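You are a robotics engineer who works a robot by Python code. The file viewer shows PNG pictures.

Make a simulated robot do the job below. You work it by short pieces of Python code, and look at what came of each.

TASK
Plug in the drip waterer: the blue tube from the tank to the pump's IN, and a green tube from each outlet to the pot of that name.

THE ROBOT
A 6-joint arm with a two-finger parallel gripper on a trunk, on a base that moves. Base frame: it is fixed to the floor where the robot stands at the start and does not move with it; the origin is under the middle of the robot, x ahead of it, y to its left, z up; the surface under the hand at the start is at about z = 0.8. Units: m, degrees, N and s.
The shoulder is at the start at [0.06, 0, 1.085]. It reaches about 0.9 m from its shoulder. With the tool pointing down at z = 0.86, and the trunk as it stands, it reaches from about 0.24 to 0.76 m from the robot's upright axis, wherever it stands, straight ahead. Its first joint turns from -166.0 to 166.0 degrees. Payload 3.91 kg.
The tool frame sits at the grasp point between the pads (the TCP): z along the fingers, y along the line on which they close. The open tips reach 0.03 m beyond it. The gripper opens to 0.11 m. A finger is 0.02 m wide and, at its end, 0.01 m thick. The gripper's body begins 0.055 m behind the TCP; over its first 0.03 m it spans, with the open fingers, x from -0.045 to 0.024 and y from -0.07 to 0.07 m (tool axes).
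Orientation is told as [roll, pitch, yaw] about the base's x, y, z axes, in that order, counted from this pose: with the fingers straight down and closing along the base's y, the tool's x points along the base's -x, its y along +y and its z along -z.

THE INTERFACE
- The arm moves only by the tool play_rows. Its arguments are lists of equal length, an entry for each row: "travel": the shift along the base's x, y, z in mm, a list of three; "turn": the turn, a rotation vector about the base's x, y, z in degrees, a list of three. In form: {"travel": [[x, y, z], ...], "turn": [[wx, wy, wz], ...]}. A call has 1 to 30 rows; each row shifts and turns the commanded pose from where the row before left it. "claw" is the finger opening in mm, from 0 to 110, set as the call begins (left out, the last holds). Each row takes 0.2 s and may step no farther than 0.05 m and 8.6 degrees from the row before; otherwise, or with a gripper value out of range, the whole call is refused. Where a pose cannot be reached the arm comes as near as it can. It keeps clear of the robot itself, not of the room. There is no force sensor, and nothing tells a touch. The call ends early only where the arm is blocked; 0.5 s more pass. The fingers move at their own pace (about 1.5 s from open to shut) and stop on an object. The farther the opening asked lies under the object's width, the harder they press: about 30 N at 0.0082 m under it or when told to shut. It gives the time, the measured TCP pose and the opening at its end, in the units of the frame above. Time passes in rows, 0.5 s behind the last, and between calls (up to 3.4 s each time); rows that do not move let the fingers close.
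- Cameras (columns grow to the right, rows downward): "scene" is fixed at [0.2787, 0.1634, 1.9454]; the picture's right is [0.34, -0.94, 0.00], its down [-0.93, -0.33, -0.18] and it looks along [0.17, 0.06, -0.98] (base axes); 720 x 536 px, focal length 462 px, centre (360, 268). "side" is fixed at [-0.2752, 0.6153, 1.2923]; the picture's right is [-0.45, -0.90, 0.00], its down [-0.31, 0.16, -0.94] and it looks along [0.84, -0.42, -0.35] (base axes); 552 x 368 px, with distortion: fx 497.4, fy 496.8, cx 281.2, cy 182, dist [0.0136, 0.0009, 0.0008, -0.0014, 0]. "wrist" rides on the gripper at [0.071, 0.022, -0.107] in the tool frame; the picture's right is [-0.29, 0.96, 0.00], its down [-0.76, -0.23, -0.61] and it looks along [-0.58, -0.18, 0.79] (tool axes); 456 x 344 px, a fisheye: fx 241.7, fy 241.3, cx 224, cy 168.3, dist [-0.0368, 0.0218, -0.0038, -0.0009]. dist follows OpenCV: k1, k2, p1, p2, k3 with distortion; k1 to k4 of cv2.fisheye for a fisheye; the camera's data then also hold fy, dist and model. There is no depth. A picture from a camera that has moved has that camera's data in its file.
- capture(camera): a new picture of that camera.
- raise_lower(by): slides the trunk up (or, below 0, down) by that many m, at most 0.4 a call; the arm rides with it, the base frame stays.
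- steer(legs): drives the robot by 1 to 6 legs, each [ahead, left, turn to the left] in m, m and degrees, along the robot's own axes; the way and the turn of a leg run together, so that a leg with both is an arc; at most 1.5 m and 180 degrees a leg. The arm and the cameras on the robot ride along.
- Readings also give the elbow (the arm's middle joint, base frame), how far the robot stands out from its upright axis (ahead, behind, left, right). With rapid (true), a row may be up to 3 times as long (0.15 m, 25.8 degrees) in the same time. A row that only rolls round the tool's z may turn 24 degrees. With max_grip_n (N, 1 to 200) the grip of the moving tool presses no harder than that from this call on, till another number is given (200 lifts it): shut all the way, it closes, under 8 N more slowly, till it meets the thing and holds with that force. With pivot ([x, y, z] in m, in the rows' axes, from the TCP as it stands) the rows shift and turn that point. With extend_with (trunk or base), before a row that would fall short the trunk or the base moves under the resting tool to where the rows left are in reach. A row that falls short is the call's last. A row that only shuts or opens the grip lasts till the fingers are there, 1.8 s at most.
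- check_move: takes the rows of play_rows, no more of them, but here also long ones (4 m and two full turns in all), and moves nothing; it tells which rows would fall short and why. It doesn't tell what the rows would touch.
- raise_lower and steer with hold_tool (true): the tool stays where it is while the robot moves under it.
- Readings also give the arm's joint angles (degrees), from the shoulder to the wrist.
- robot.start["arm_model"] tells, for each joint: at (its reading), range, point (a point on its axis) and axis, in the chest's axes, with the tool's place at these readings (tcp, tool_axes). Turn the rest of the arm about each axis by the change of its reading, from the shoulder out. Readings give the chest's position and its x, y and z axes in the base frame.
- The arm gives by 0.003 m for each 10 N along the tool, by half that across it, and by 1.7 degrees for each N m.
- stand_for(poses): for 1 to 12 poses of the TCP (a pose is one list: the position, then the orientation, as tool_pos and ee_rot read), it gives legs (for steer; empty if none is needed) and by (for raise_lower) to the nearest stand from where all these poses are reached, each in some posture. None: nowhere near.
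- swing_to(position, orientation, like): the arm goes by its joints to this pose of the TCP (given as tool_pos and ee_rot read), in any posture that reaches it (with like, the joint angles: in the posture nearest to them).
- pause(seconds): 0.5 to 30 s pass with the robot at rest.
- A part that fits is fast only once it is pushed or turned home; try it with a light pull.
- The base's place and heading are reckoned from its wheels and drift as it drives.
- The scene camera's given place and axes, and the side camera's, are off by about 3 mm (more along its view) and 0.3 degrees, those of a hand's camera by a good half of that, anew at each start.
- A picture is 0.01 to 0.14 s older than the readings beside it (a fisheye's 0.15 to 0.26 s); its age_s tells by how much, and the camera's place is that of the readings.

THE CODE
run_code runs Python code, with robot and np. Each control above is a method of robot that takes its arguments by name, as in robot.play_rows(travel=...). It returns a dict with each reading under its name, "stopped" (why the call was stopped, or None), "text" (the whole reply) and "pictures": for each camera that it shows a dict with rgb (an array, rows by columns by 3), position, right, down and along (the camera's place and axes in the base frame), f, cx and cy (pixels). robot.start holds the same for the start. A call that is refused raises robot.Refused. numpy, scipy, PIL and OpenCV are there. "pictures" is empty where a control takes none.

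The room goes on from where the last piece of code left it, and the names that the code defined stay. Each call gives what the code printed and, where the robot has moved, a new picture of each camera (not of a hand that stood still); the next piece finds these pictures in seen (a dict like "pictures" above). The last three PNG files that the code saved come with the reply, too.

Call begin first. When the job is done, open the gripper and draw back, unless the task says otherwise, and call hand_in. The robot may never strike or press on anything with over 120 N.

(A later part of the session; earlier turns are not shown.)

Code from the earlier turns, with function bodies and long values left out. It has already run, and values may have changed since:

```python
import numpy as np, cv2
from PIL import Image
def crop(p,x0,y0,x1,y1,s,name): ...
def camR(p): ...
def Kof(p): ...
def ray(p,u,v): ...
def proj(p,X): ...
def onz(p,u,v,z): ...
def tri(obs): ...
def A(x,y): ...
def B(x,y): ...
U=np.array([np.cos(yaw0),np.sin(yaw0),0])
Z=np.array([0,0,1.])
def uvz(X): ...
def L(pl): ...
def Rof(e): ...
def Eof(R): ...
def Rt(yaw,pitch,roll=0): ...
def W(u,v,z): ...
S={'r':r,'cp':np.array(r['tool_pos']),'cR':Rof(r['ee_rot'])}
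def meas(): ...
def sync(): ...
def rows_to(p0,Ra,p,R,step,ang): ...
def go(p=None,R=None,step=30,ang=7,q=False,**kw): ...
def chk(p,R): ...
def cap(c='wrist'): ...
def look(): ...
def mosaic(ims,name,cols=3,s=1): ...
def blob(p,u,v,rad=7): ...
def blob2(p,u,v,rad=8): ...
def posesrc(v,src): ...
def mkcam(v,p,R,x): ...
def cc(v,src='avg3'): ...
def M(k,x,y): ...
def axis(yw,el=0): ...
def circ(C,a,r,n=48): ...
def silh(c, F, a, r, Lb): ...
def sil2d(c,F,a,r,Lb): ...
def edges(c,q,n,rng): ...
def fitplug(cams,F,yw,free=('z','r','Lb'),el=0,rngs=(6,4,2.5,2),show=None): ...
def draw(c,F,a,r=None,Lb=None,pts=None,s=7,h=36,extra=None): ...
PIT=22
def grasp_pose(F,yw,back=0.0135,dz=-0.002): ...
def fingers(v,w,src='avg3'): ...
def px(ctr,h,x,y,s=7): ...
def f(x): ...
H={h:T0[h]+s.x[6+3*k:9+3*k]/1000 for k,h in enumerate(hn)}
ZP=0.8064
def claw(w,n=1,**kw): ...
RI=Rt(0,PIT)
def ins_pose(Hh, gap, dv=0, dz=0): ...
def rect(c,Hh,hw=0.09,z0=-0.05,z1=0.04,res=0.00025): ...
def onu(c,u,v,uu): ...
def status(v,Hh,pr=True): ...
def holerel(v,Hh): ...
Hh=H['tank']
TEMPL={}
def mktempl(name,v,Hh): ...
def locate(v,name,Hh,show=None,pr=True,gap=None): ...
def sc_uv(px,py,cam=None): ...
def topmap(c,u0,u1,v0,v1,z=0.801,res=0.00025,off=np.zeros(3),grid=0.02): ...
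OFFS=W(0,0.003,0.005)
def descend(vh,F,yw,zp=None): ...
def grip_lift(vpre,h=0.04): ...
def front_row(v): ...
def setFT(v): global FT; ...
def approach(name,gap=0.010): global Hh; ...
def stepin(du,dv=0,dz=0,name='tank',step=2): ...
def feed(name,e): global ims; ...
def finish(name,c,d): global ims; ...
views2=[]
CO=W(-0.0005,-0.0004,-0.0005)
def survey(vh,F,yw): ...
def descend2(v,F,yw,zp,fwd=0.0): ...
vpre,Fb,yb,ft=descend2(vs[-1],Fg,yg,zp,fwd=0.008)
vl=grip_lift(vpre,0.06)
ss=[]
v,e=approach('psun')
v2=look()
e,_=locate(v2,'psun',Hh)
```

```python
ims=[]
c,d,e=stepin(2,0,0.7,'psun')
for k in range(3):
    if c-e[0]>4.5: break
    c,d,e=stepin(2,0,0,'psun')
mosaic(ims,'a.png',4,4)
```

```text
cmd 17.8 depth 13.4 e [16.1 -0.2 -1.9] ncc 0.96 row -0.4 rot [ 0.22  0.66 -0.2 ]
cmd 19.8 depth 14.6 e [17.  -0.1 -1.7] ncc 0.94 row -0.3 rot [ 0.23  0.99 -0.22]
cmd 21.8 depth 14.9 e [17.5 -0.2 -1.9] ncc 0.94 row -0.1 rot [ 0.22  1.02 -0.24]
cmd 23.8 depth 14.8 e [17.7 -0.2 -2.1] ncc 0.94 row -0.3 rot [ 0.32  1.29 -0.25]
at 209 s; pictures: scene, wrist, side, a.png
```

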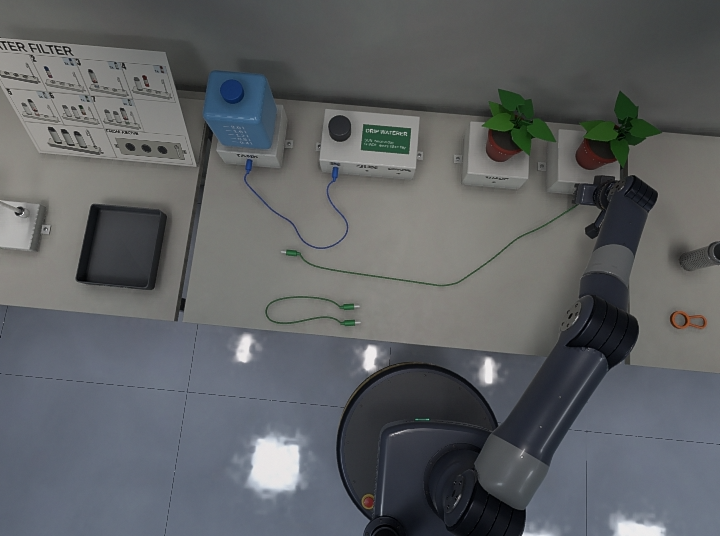

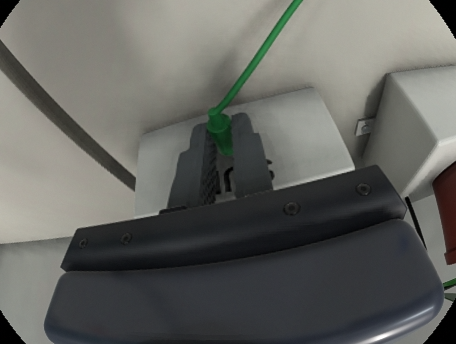

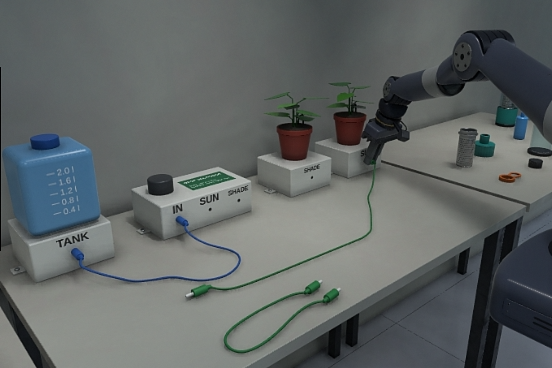

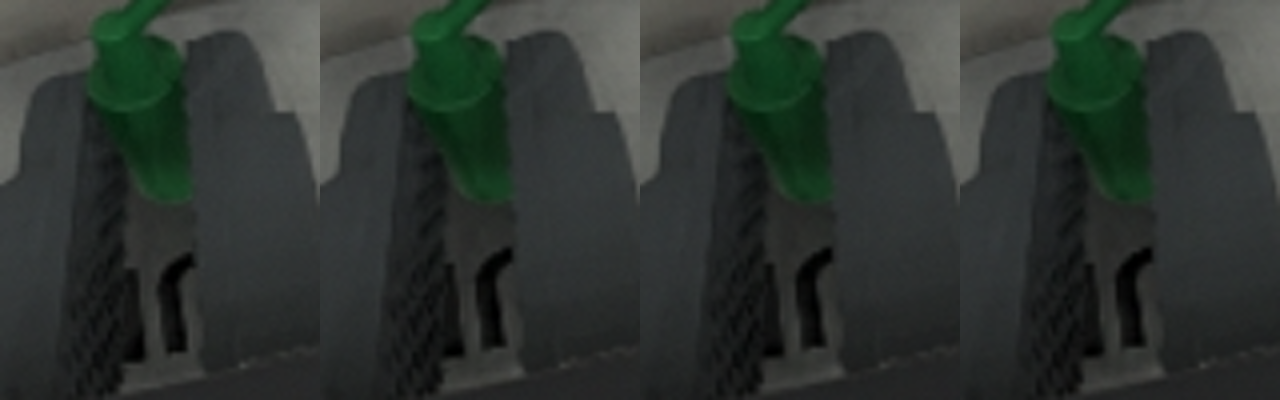

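```python
def finish(name,c,neutral,d):
    global ims
    ims=[]
    c1,d1,e=stepin(-(c-neutral)-1.6,0,0,name)
    if d1<d-0.8: print('came out!'); return False
    go(S['cp']+U*0.005,step=2,q=True); go(S['cp']-U*0.0025,step=2,q=True)
    claw(32); S['r']=robot.pause(seconds=0.5)
    va=look()
    go(S['cp']-RI[:,2]*0.05,step=10,q=True)
    vb_=look()
    F,y,x=fitplug([cc(va),cc(vb_)],H[name],0,free=('z',),rngs=(3,2)); print('front face - hole',uvz(F-H[name])*1000)
    mosaic([v['rgb'][60:200,160:340] for v in (va,vb_)],'a.png',2,4); return True
if finish('psun',c,16.3,d):
    go(W(0.62,-0.38,0.96),RI,claw=26)
    go(W(0.56,0.15,0.95),Rt(90,PIT))
    Fg=W(0.541,0.297,ZP)
    gp,gR=grasp_pose(Fg,88,dz=-0.0023)
    go(gp+Z*0.03+CO,gR,step=20)
    vh=look()
    Fg,yg,_=fitplug([cc(vh)],Fg,88,free=(),show='b.png')
```

```text
cmd 14.7 depth 15.1 e [17.3 -0.1 -1.6] ncc 0.94 row -0.3 rot [ 0.07  0.27 -0.34]
claw 0.0314 None
plug u,v,z,yaw,el,r,Lb [ 764.14 -426.88  837.32   -0.12    0.      7.4    25.  ] n 68 med 0.18
front face - hole [ 3.3456  0.3619 -2.3573]
t 217.6 uvz [ 0.6202 -0.3802  0.9619] err mm [ 0.1626 -0.1861  1.9   ] rot err [ 0.19 -0.   -0.33] w 0.0254 J [25.5, 49.5, 0.0, 70.1, 14.4, 41.3, -34.6]
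t 222.4 uvz [0.5629 0.1495 0.9497] err mm [ 2.8685 -0.4681 -0.3   ] rot err [-0.1   0.28 -0.39] w 0.0254 J [-24.0, 52.2, 0.0, 67.1, 25.0, 54.4, -79.4]
t 224.7 uvz [0.5408 0.2723 0.8624] err mm [1.1594 0.391  0.9845] rot err [0.01 0.19 0.17] w 0.0254 J [-35.8, 66.2, 0.0, 56.5, 24.6, 46.4, -68.0]
plug u,v,z,yaw,el,r,Lb [541.58 297.1  806.4   88.52   0.     7.4   25.  ] n 30 med 0.12
at 225 s; pictures: scene, wrist, side, a.png, b.png
```

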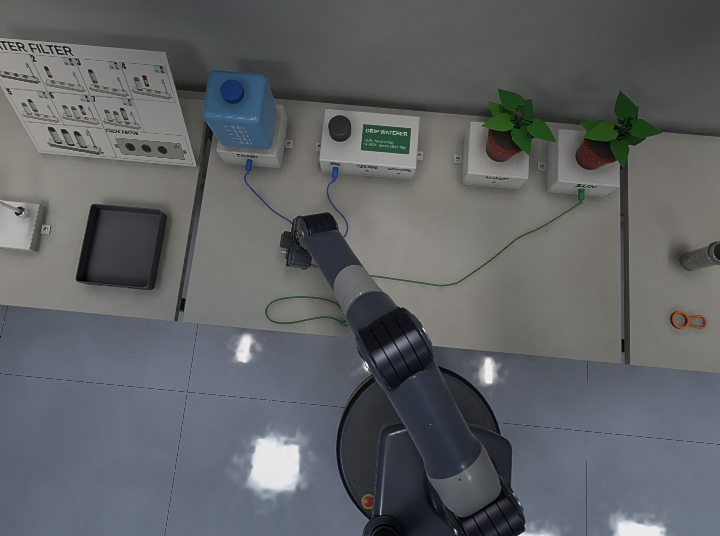

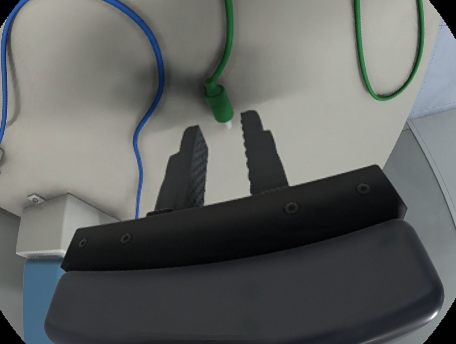

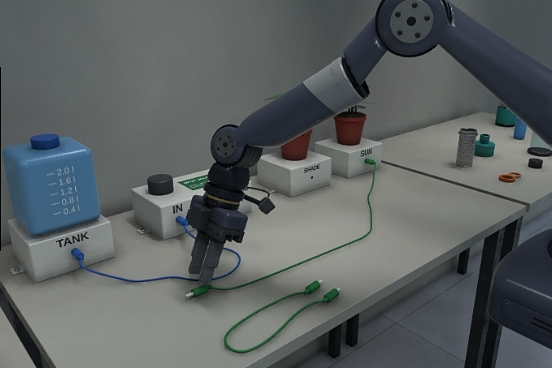

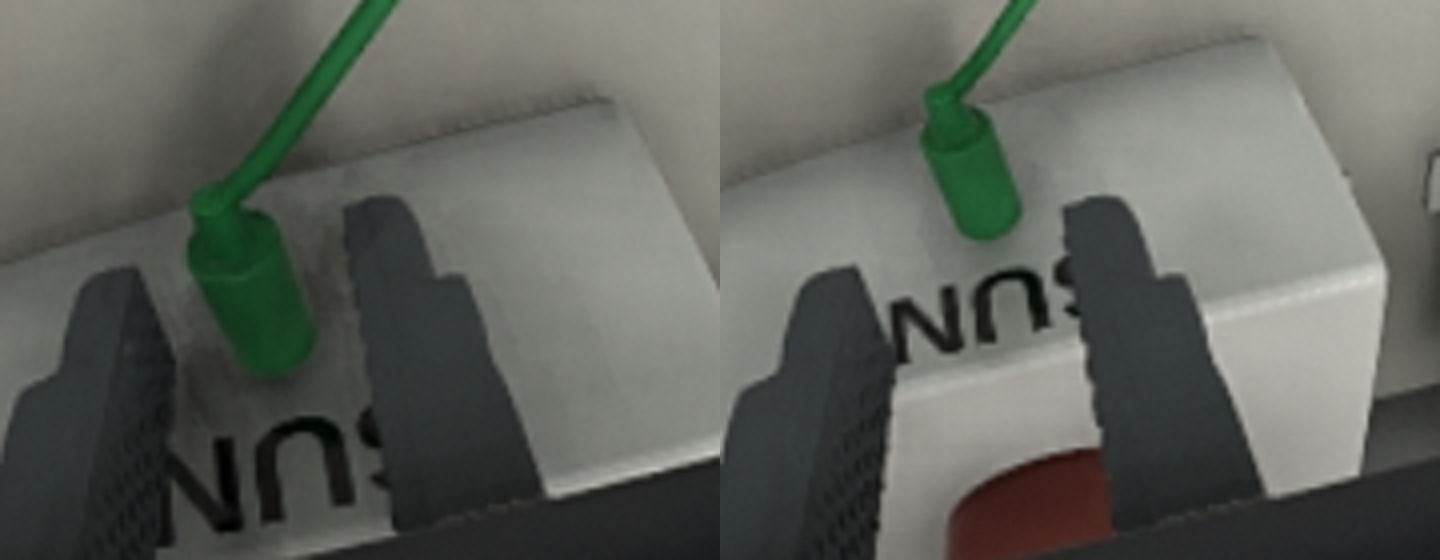

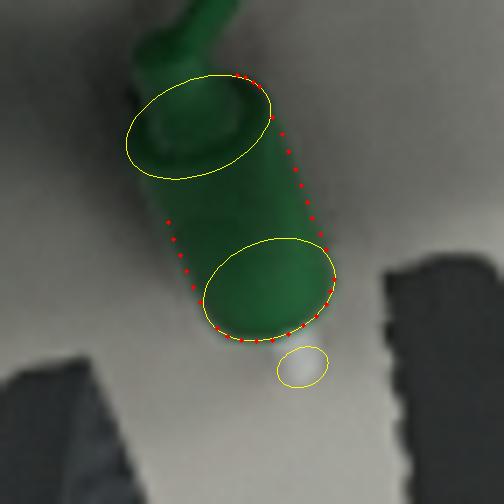

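```python
def reseat(h,v,uu):
    c=cc(v); b=blob2(v,*proj(c,H[h])); X=onu(c,b[0],b[1],uu); print(h,uvz(H[h]),'->',uvz(X)); H[h]=X; mktempl(h,v,X)
reseat('pshade',views2[3],0.7640); reseat('shade',views2[0],0.7642); reseat('sun',views2[0],0.7644)
mosaic([np.dstack([TEMPL[k]]*3).astype(np.uint8) for k in ('sun','shade','pshade')],'c.png',3)
vpre,Fb,yb,ft=descend2(vh,Fg,yg,0.8058)
if abs(ft[1])<0.002 and abs(ft[0]+0.014)<0.002:
    vl=grip_lift(vpre,0.03); setFT(vl)
    go(W(0.57,0.16,0.91),Rt(60,PIT),step=15,ang=5)
    go(W(0.66,0.11,0.89),RI,step=15,ang=5)
```

```text
pshade [ 0.7615 -0.2077  0.8392] -> [ 0.764  -0.2072  0.8391]
shade [0.7631 0.0329 0.8387] -> [0.7642 0.0327 0.8382]
sun [0.7646 0.1135 0.8377] -> [0.7644 0.1137 0.8381]
plug u,v,z,yaw,el,r,Lb [541.72 297.72 805.8   88.27   0.     7.4   25.  ] n 30 med 0.1
t 227.0 uvz [0.5409 0.2733 0.8319] err mm [0.627  0.2544 1.4434] rot err [ 0.01  0.19 -0.12] w 0.0254 J [-35.8, 69.6, 0.0, 55.5, 25.6, 44.2, -69.4]
plug u,v,z,yaw,el,r,Lb [541.33 298.08 805.8   88.92   0.     7.4   25.  ] n 22 med 0.19
F in tool [-14.0124   0.1587  33.0778] tip z 0.8034119321466067 yaw 88.39584795861852 88.9213528860577
claw 0.0133 None
t 229.7 uvz [0.5415 0.2738 0.8605] err mm [1.2863 0.8069 0.0434] rot err [-0.09  0.37 -0.15] w 0.0133 J [-35.8, 66.6, 0.0, 55.9, 24.4, 46.6, -67.8]
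row shift 0.59 FT [-14.3577   0.      32.8826]
t 232.5 uvz [0.5726 0.1621 0.9107] err mm [2.6234 2.0895 0.7   ] rot err [-0.25  0.36  0.27] w 0.0133 J [-27.2, 54.0, 0.0, 72.0, 19.7, 37.4, -47.1]
t 235.5 uvz [0.6617 0.1106 0.8912] err mm [1.6563 0.556  1.2   ] rot err [ 0.19 -0.1  -0.02] w 0.0133 J [-26.3, 62.6, 0.0, 58.2, -14.7, 40.0, 35.9]
at 235 s; pictures: scene, wrist, side, c.png, b.png, a.png
```

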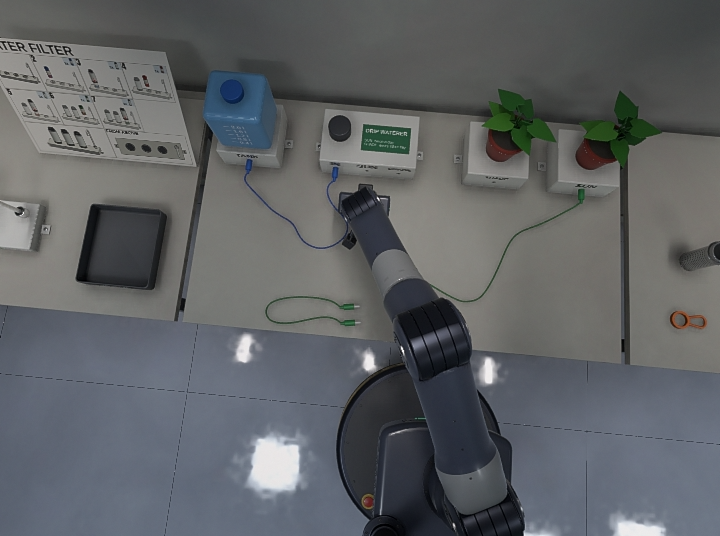

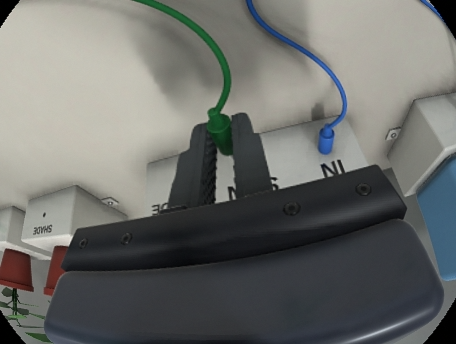

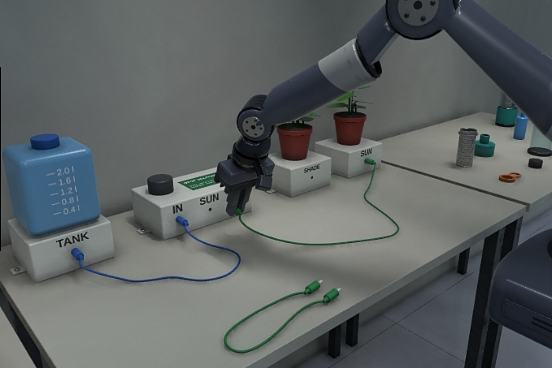

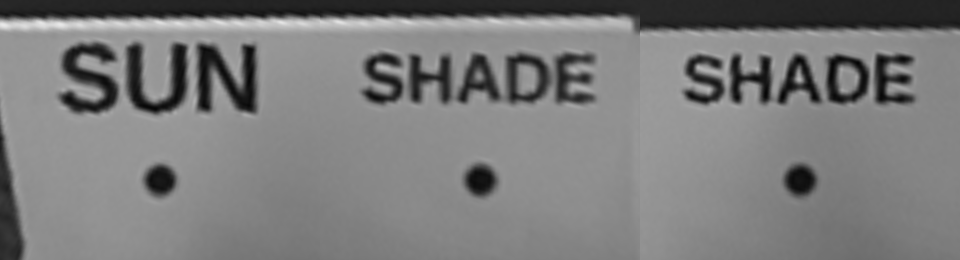

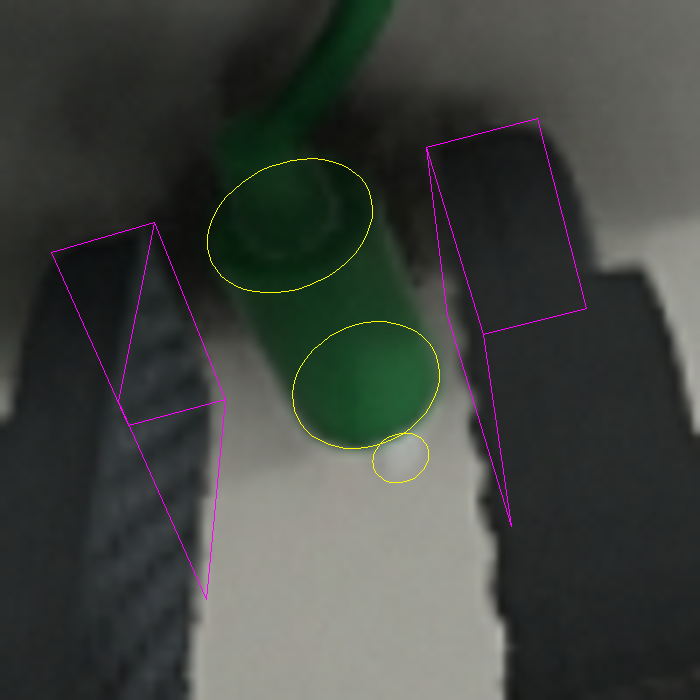

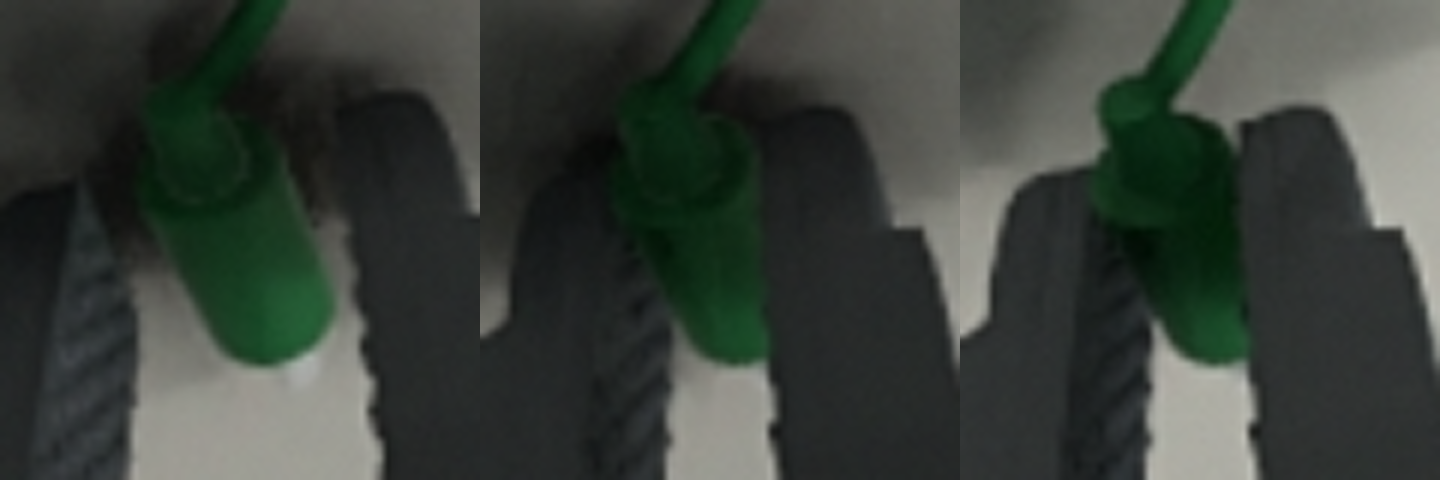

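```python
def feed(name,e):
    global ims
    ims=[]
    c,d,e=stepin(2.3,-e[1],-e[2]-0.3,name)
    off=[e[0]-c]
    c,d,e=stepin(3,-e[1]*0.7,0,name); off.append(e[0]-c); off=np.mean(off)
    for k in range(10):
        lag=c+off-e[0]
        if (d<7 and lag>3.2) or lag>6 or (d>13.5 and lag>4): break
        c,d,e=stepin(3 if d<10 else 2,0,0,name)
    mosaic(ims,'a.png',5,3.5); print('neutral',e[0]-off); return c,d,e[0]-off
def align(name):
    v,e=approach(name)
    go(S['cp']+W(-3-e[0],-e[1],-e[2]-0.2)/1000,step=4)
    v2=look(); status(v2,Hh); e,s_=locate(v2,name,Hh)
    mosaic([k['rgb'][105:205,185:265] for k in (v,v2)],'b.png',2,5)
    return e,s_
e,s_=align('sun')
if s_>0.9 and abs(e[1])<1.5 and abs(e[2])<1.5: c,d,nt=feed('sun',e)
```

```text
t 237.8 uvz [0.7152 0.1258 0.8641] err mm [0.9183 1.57   1.3829] rot err [ 0.09 -0.    0.04] w 0.0133 J [-25.4, 73.8, 0.0, 39.6, -12.5, 47.1, 32.3]
row shift 0.26 FT [-14.1534   0.      33.0067]
tip-hole mm {'cmd': [-10.6, 10.6, -0.7], 'meas': [-9.8, 12.4, 0.8], 'cam': [-8.4, 11.9, -0.1], 'avg': [-9.1, 12.1, 0.3]}
no blob [221.95   166.7556]
ncc 0.99 hole-H [-0.  -0.3  0.8] tip-hole [-9.1  12.42 -0.47]
t 239.3 uvz [0.7223 0.1127 0.8631] err mm [1.9595 0.8787 0.1081] rot err [ 0.09 -0.   -0.06] w 0.0133 J [-24.1, 73.9, 0.0, 39.3, -11.8, 47.0, 30.6]
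tip-hole mm {'cmd': [-4.5, -1.8, -0.4], 'meas': [-2.6, -0.9, -0.1], 'cam': [-1.3, -1.3, 1.3], 'avg': [-2.0, -1.1, 0.6]}
ncc 0.97 hole-H [ 0.  -0.5  0.9] tip-hole [-1.96 -0.6  -0.31]
cmd -2.2 depth -0.8 e [-0.3  0.4 -0.4] ncc 0.98 row 0.1 rot [ 0.07 -0.04  0.01]
cmd 0.8 depth 1.8 e [ 2.   0.3 -0.1] ncc 0.98 row -0.0 rot [ 0.08 -0.04  0.04]
cmd 3.8 depth 4.6 e [ 5.3  0.1 -0.5] ncc 0.97 row -0.1 rot [0.11 0.04 0.04]
cmd 6.8 depth 7.7 e [ 7.7  0.2 -0. ] ncc 0.97 row -0.3 rot [0.09 0.08 0.02]
cmd 9.8 depth 9.4 e [ 9.6  0.1 -0.2] ncc 0.97 row -0.3 rot [ 0.07  0.34 -0.03]
cmd 12.8 depth 10.5 e [11.2 -0.1 -0.5] ncc 0.98 row -0.3 rot [ 0.02  0.52 -0.2 ]
cmd 14.8 depth 13.3 e [12.7  0.3  0.5] ncc 0.97 row -0.3 rot [0.01 0.4  0.01]
cmd 16.8 depth 14.9 e [15.5  0.1 -0.5] ncc 0.96 row -0.3 rot [ 0.01  0.53 -0.04]
cmd 18.8 depth 15.0 e [15.4  0.1 -0.3] ncc 0.96 row -0.3 rot [-0.08  0.66 -0.05]
neutral 13.827323861352472
at 250 s; pictures: scene, wrist, side, b.png, a.png
```

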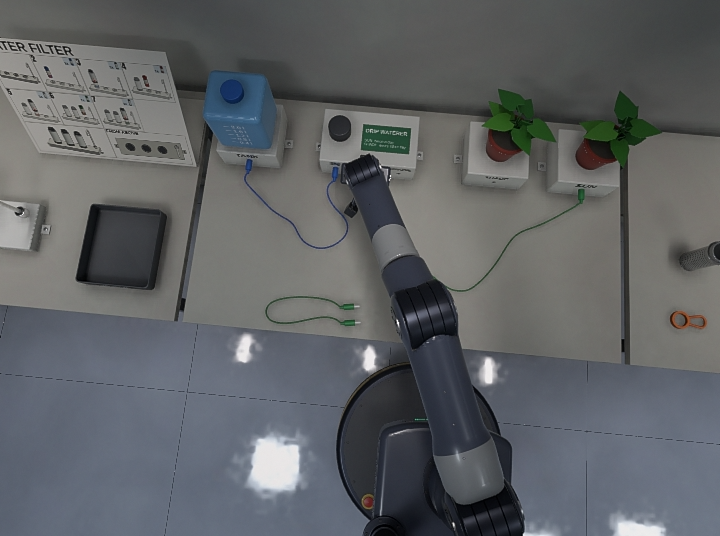

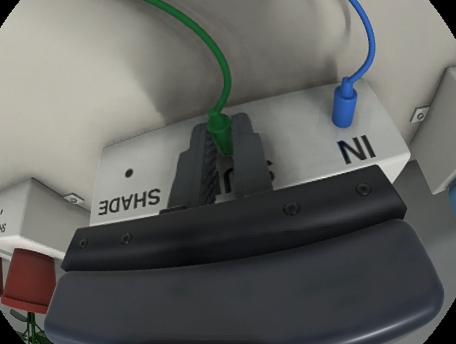

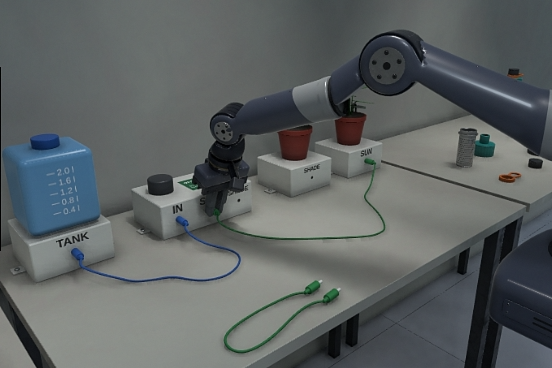

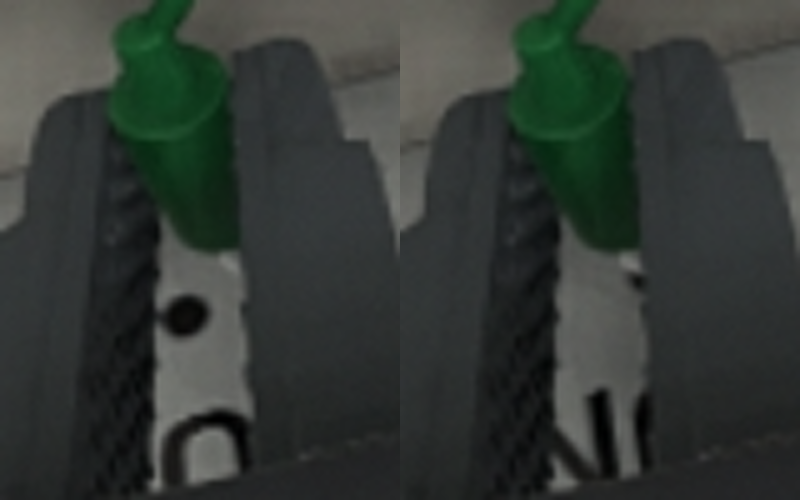

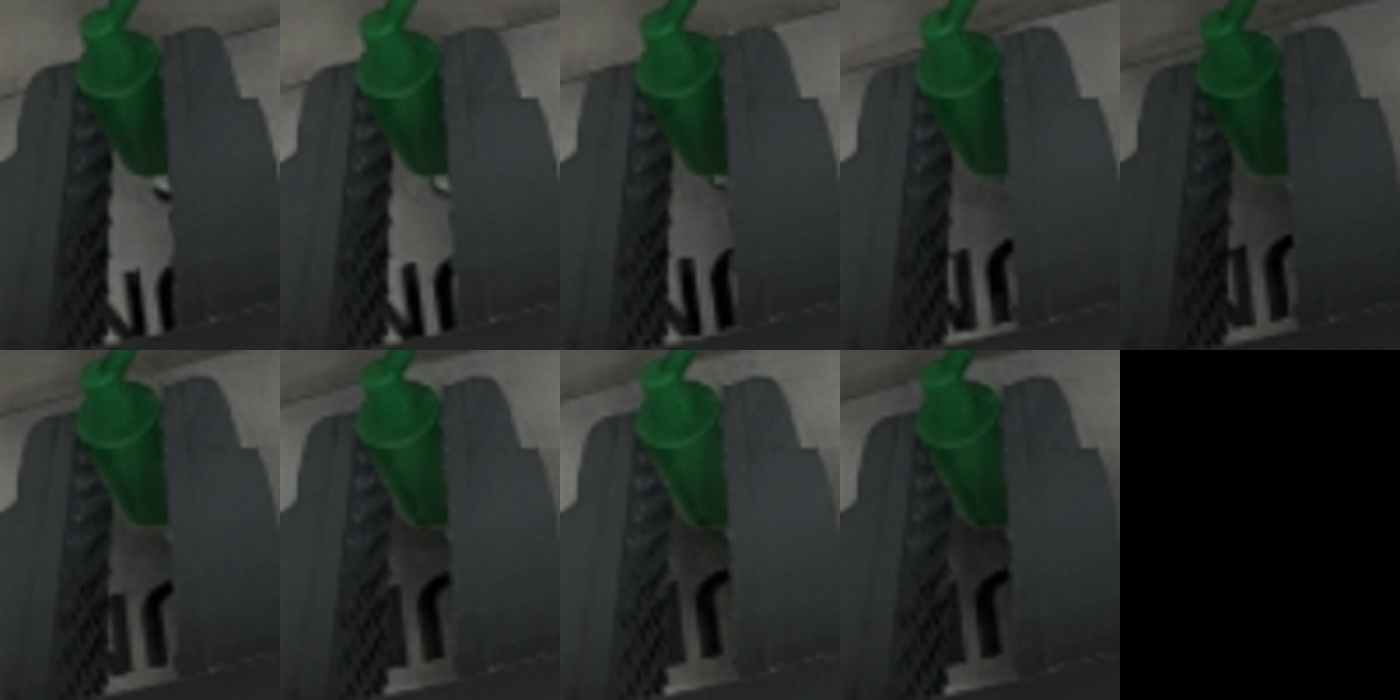

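```python
if finish('sun',c,nt,d):
    go(W(0.62,0.11,0.96),RI,claw=26)
    Fg=W(0.421,0.111,0.8058)
    gp,gR=grasp_pose(Fg,-82,dz=-0.0023)
    chk(gp+Z*0.1,gR)
    go(gp+Z*0.11,gR)
    go(gp+Z*0.03+CO,gR,step=20)
    vh=look()
    Fg,yg,_=fitplug([cc(vh)],Fg,-82,free=(),show='b.png')
```

```text
cmd 12.2 depth 15.1 e [15.8 -0.1 -0.5] ncc 0.96 row -0.3 rot [-0.01 -0.02 -0.2 ]
claw 0.0327 None
plug u,v,z,yaw,el,r,Lb [763.81 112.96 837.67   0.09   0.     7.4   25.  ] n 62 med 0.1
front face - hole [-0.5949 -0.7067 -0.4325]
t 258.2 uvz [0.6212 0.112  0.9616] err mm [1.2362 2.0231 1.6   ] rot err [-0.09 -0.2  -0.14] w 0.0256 J [-28.5, 51.2, 0.0, 66.8, -15.2, 43.2, 37.8]
every row is in reach
t 261.2 uvz [0.4181 0.1377 0.9423] err mm [0.5384 2.206  0.9845] rot err [-0.36 -0.33  0.01] w 0.0256 J [-46.4, 47.1, 0.0, 79.0, -18.8, 69.0, 137.5]
t 262.5 uvz [0.4187 0.1362 0.8622] err mm [1.6811 1.097  1.3845] rot err [ 0.03 -0.18 -0.03] w 0.0256 J [-46.3, 56.1, 0.0, 79.5, -20.1, 59.8, 140.8]
plug u,v,z,yaw,el,r,Lb [420.39 112.92 805.8  -81.39   0.     7.4   25.  ] n 37 med 0.07
at 263 s; pictures: scene, wrist, side, a.png, b.png
```

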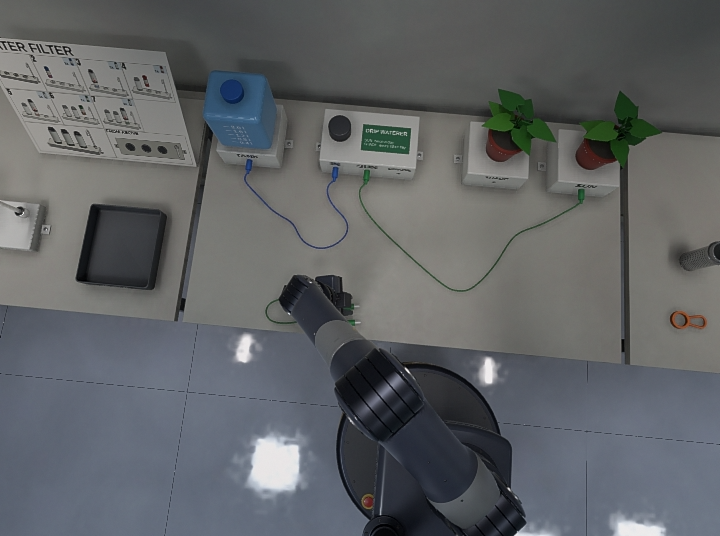

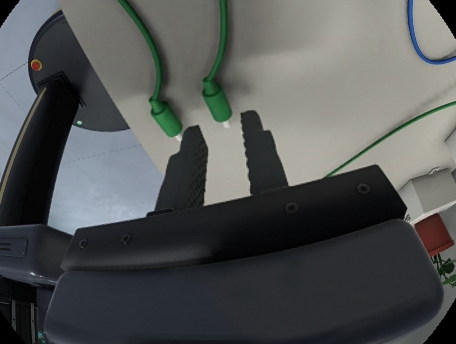

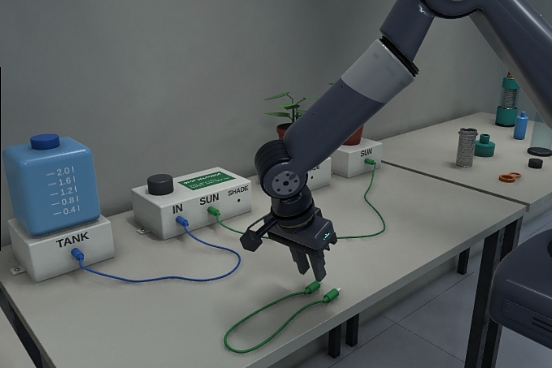

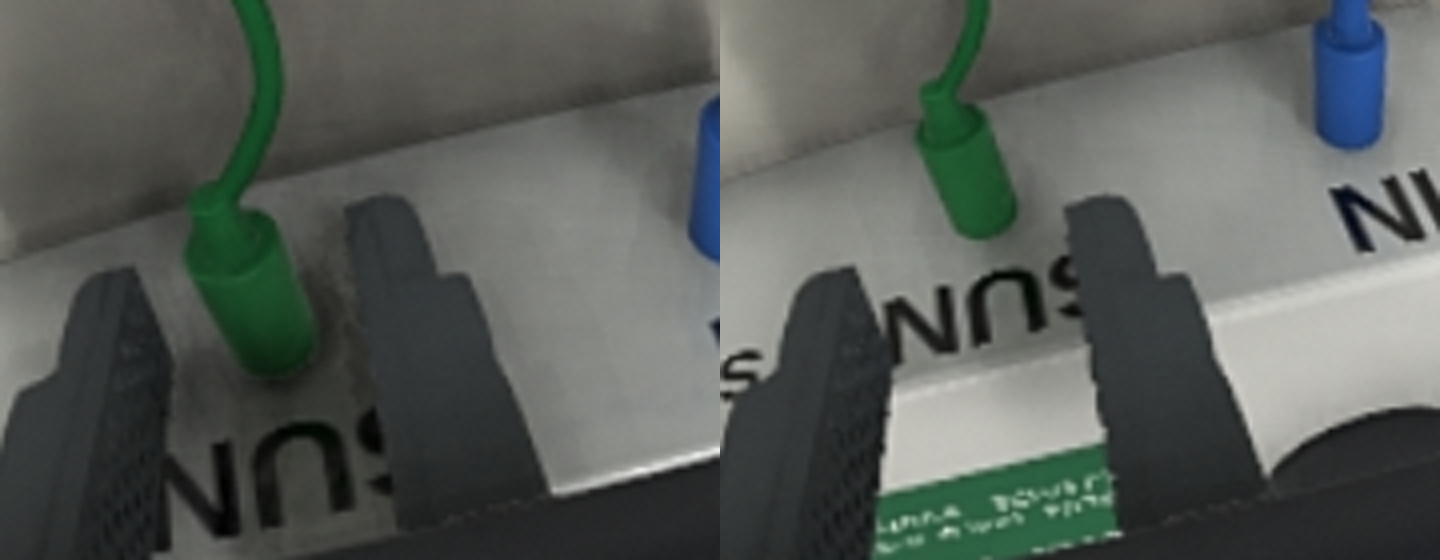

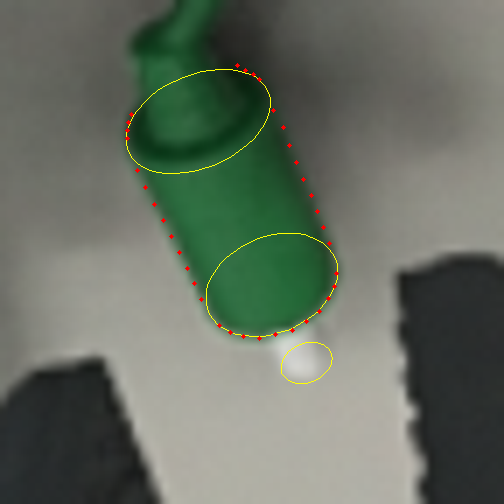

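```python
Fg,yg,vs=survey(vh,Fg,yg)
zp=(Fg[2]+0.806)/2
vpre,Fb,yb,ft=descend2(vs[-1],Fg,yg,zp)
if abs(ft[1])<0.002 and abs(ft[0]+0.014)<0.002:
    vl=grip_lift(vpre,0.03); setFT(vl)
    go(W(0.54,0.10,0.89),Rt(-60,PIT),step=12,ang=5)
    s1=cap('side')
    go(W(0.66,0.045,0.89),RI,step=12,ang=5)
```

```text
plug u,v,z,yaw,el,r,Lb [420.36 114.25 806.78 -81.82   0.     7.4   25.  ] n 98 med 0.22
plug u,v,z,yaw,el,r,Lb [420.75 114.87 806.39 -81.76   0.     7.4   25.  ] n 24 med 0.08
t 268.1 uvz [0.417  0.1393 0.8324] err mm [1.6157 1.3386 1.2114] rot err [ 0.04 -0.28 -0.09] w 0.0256 J [-46.6, 59.7, 0.0, 78.9, -20.6, 57.0, 142.2]
plug u,v,z,yaw,el,r,Lb [420.89 114.81 806.39 -81.31   0.     7.4   25.  ] n 33 med 0.15
F in tool [-13.9833   0.3392  33.3378] tip z 0.8042480321652883 yaw -81.79384562847497 -81.31136639202239
claw 0.0135 None
t 271.0 uvz [0.4163 0.1402 0.8617] err mm [0.9197 2.2417 0.5114] rot err [ 0.03 -0.18 -0.13] w 0.0135 J [-46.7, 56.1, 0.0, 79.4, -19.9, 60.0, 141.0]
row shift 1.02 FT [-14.6118   0.      32.7281]
t 274.4 uvz [0.5407 0.1011 0.8909] err mm [0.7448 1.1295 0.9   ] rot err [-0.21 -0.44 -0.09] w 0.0135 J [-35.8, 57.3, 0.0, 69.7, -26.6, 58.0, 111.0]
t 277.3 uvz [0.6623 0.0454 0.8902] err mm [2.2691 0.428  0.2   ] rot err [ 0.19 -0.2   0.08] w 0.0135 J [-20.3, 59.3, 0.0, 65.5, -12.7, 34.7, 29.3]
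at 277 s; pictures: scene, wrist, side, b.png, a.png
```

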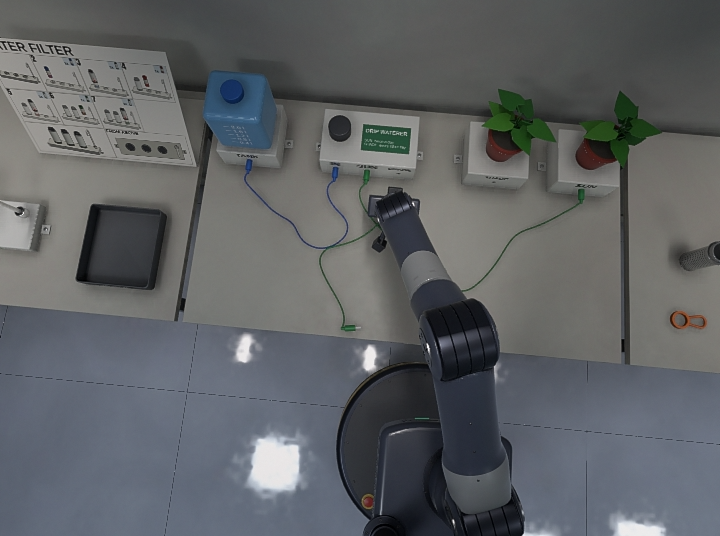

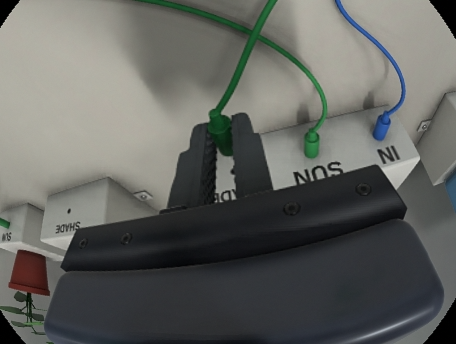

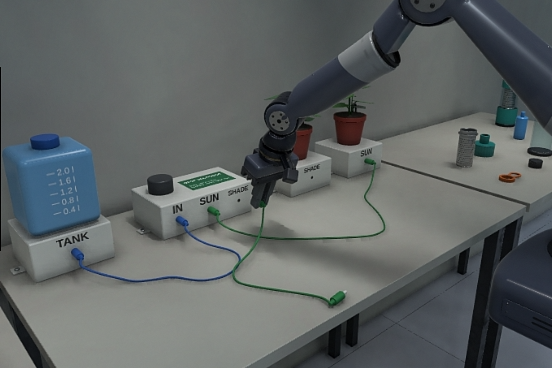

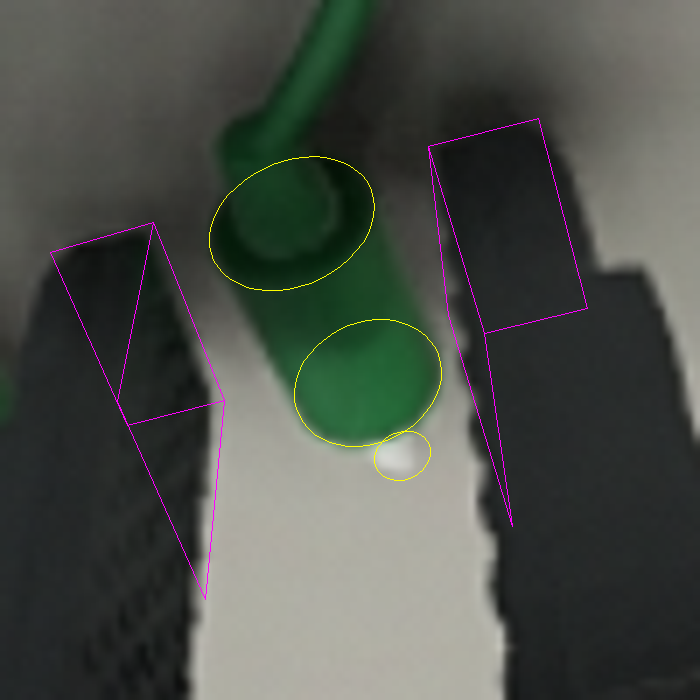

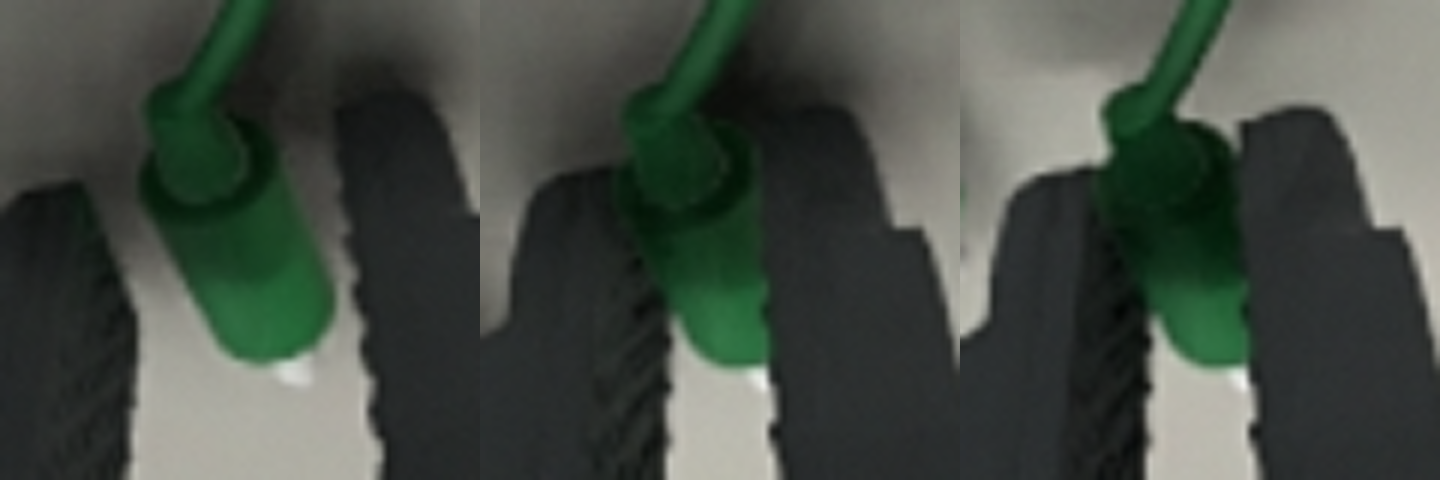

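```python
CO=W(-0.0012,-0.001,-0.0005)
e,s_=align('shade')
if s_>0.9 and abs(e[1])<1.5 and abs(e[2])<1.5: c,d,nt=feed('shade',e)
```

```text
t 279.6 uvz [0.7138 0.0442 0.8625] err mm [ 0.6076  1.5266 -0.062 ] rot err [ 0.09 -0.1   0.04] w 0.0135 J [-18.5, 68.6, 0.0, 51.0, -10.4, 39.7, 25.1]
row shift 0.93 FT [-14.5563   0.      32.7619]
tip-hole mm {'cmd': [-11.2, 10.0, -0.6], 'meas': [-10.3, 11.4, -0.6], 'cam': [-10.2, 13.2, 0.2], 'avg': [-10.3, 12.3, -0.2]}
blob [224.4 168.4  62.6  86.3] hole seen - H [0.   1.66 0.17] tip - seen hole [-10.26  10.64  -0.39]
ncc 0.98 hole-H [-0.   1.6  0.2] tip-hole [-10.26  10.7   -0.41]
t 281.3 uvz [0.7205 0.0348 0.8634] err mm [0.0137 2.855  0.624 ] rot err [ 0.09 -0.1   0.04] w 0.0135 J [-17.4, 69.1, 0.0, 49.9, -9.7, 40.1, 23.5]
tip-hole mm {'cmd': [-4.0, -0.7, -0.3], 'meas': [-3.5, 1.8, 0.7], 'cam': [-2.0, 1.1, 0.5], 'avg': [-2.8, 1.4, 0.6]}
ncc 0.96 hole-H [-0.   1.4  1. ] tip-hole [-2.78  0.03 -0.45]
cmd -1.7 depth -0.7 e [-0.6  0.  -0.1] ncc 0.97 row 0.8 rot [ 0.14 -0.08  0.05]
cmd 1.3 depth 3.0 e [2.2 0.5 0.6] ncc 0.97 row 0.9 rot [ 0.15 -0.25  0.17]
cmd 4.3 depth 5.1 e [4.7 0.3 0.3] ncc 0.96 row 1.0 rot [ 0.15 -0.09  0.07]
cmd 7.3 depth 8.4 e [7.7 0.4 0.5] ncc 0.97 row 0.9 rot [0.19 0.09 0.07]
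cmd 10.3 depth 9.4 e [8.3 0.5 0.8] ncc 0.96 row 0.7 rot [0.14 0.22 0.03]
cmd 13.3 depth 10.8 e [10.4  0.4  0.3] ncc 0.96 row 0.7 rot [0.1  0.41 0.05]
cmd 15.3 depth 14.7 e [13.9  0.5  0.6] ncc 0.95 row 0.4 rot [ 0.13  0.25 -0.01]
cmd 17.3 depth 14.7 e [14.3  0.4  0.3] ncc 0.96 row 0.6 rot [ 0.12  0.39 -0.04]
neutral 13.306264090259962
at 291 s; pictures: scene, wrist, side, b.png, a.png
```

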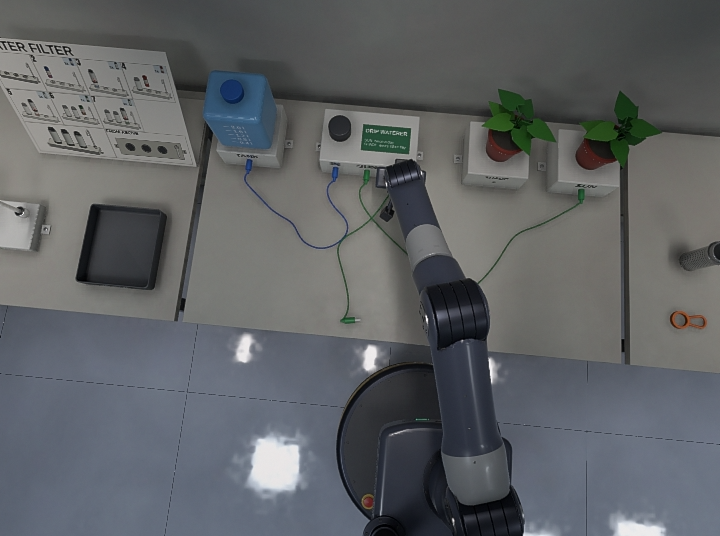

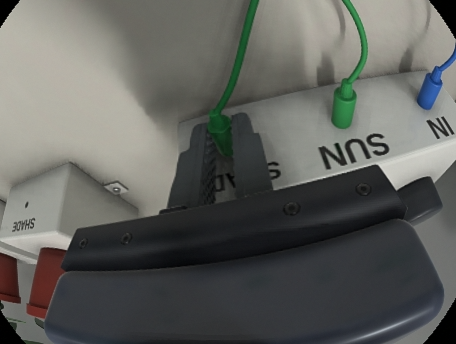

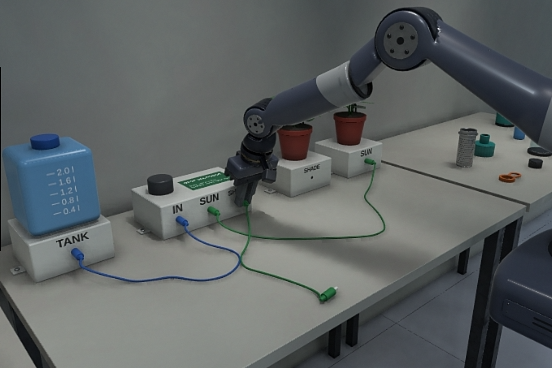

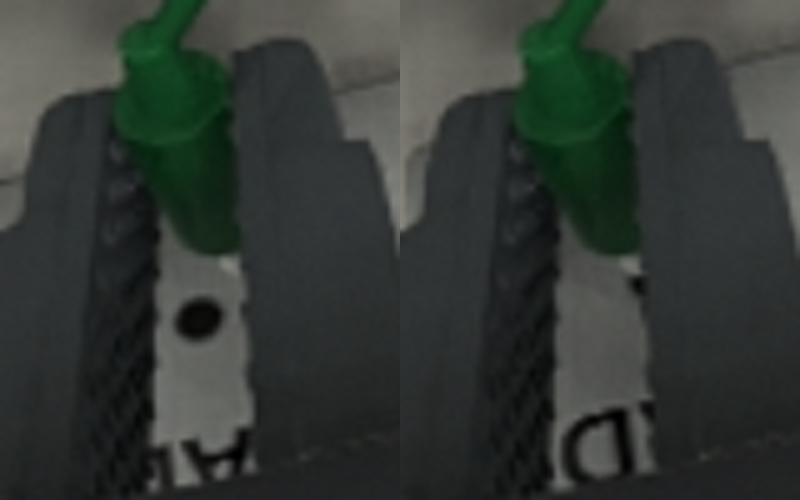

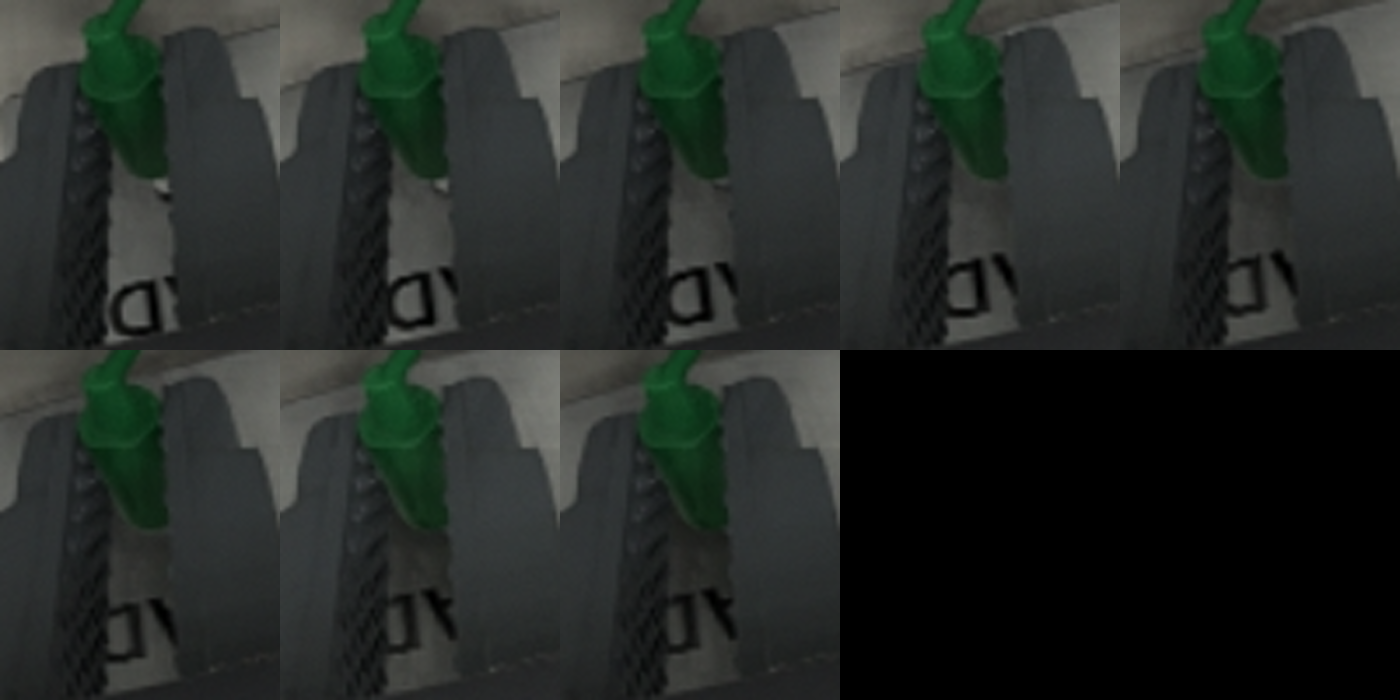

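```python
c,d,e=stepin(2,0,0,'shade')
if finish('shade',c,nt,d):
    go(W(0.62,0.0,0.96),RI,claw=30)
    sc=cap('scene'); Image.fromarray(topmap(sc,0.32,0.46,0.06,0.20,off=OFFS,res=0.0002,grid=0.02)).save('b.png')
```

```text
cmd 19.3 depth 14.8 e [14.6  0.4  0.1] ncc 0.96 row 0.5 rot [ 0.05  0.56 -0.03]
cmd 11.7 depth 14.8 e [14.   0.4  0.6] ncc 0.95 row 0.7 rot [ 0.2  -0.23  0.06]
claw 0.0317 None
plug u,v,z,yaw,el,r,Lb [765.61  32.3  835.67  -0.5    0.     7.4   25.  ] n 58 med 0.2
front face - hole [ 1.4086 -0.3623 -2.5231]
t 299.9 uvz [0.6207 0.0018 0.9607] err mm [0.7324 1.8396 0.7   ] rot err [ 0.  -0.2 -0. ] w 0.0297 J [-17.3, 45.8, 0.0, 77.5, -10.9, 35.8, 24.8]
at 300 s; pictures: scene, wrist, side, a.png, b.png
```

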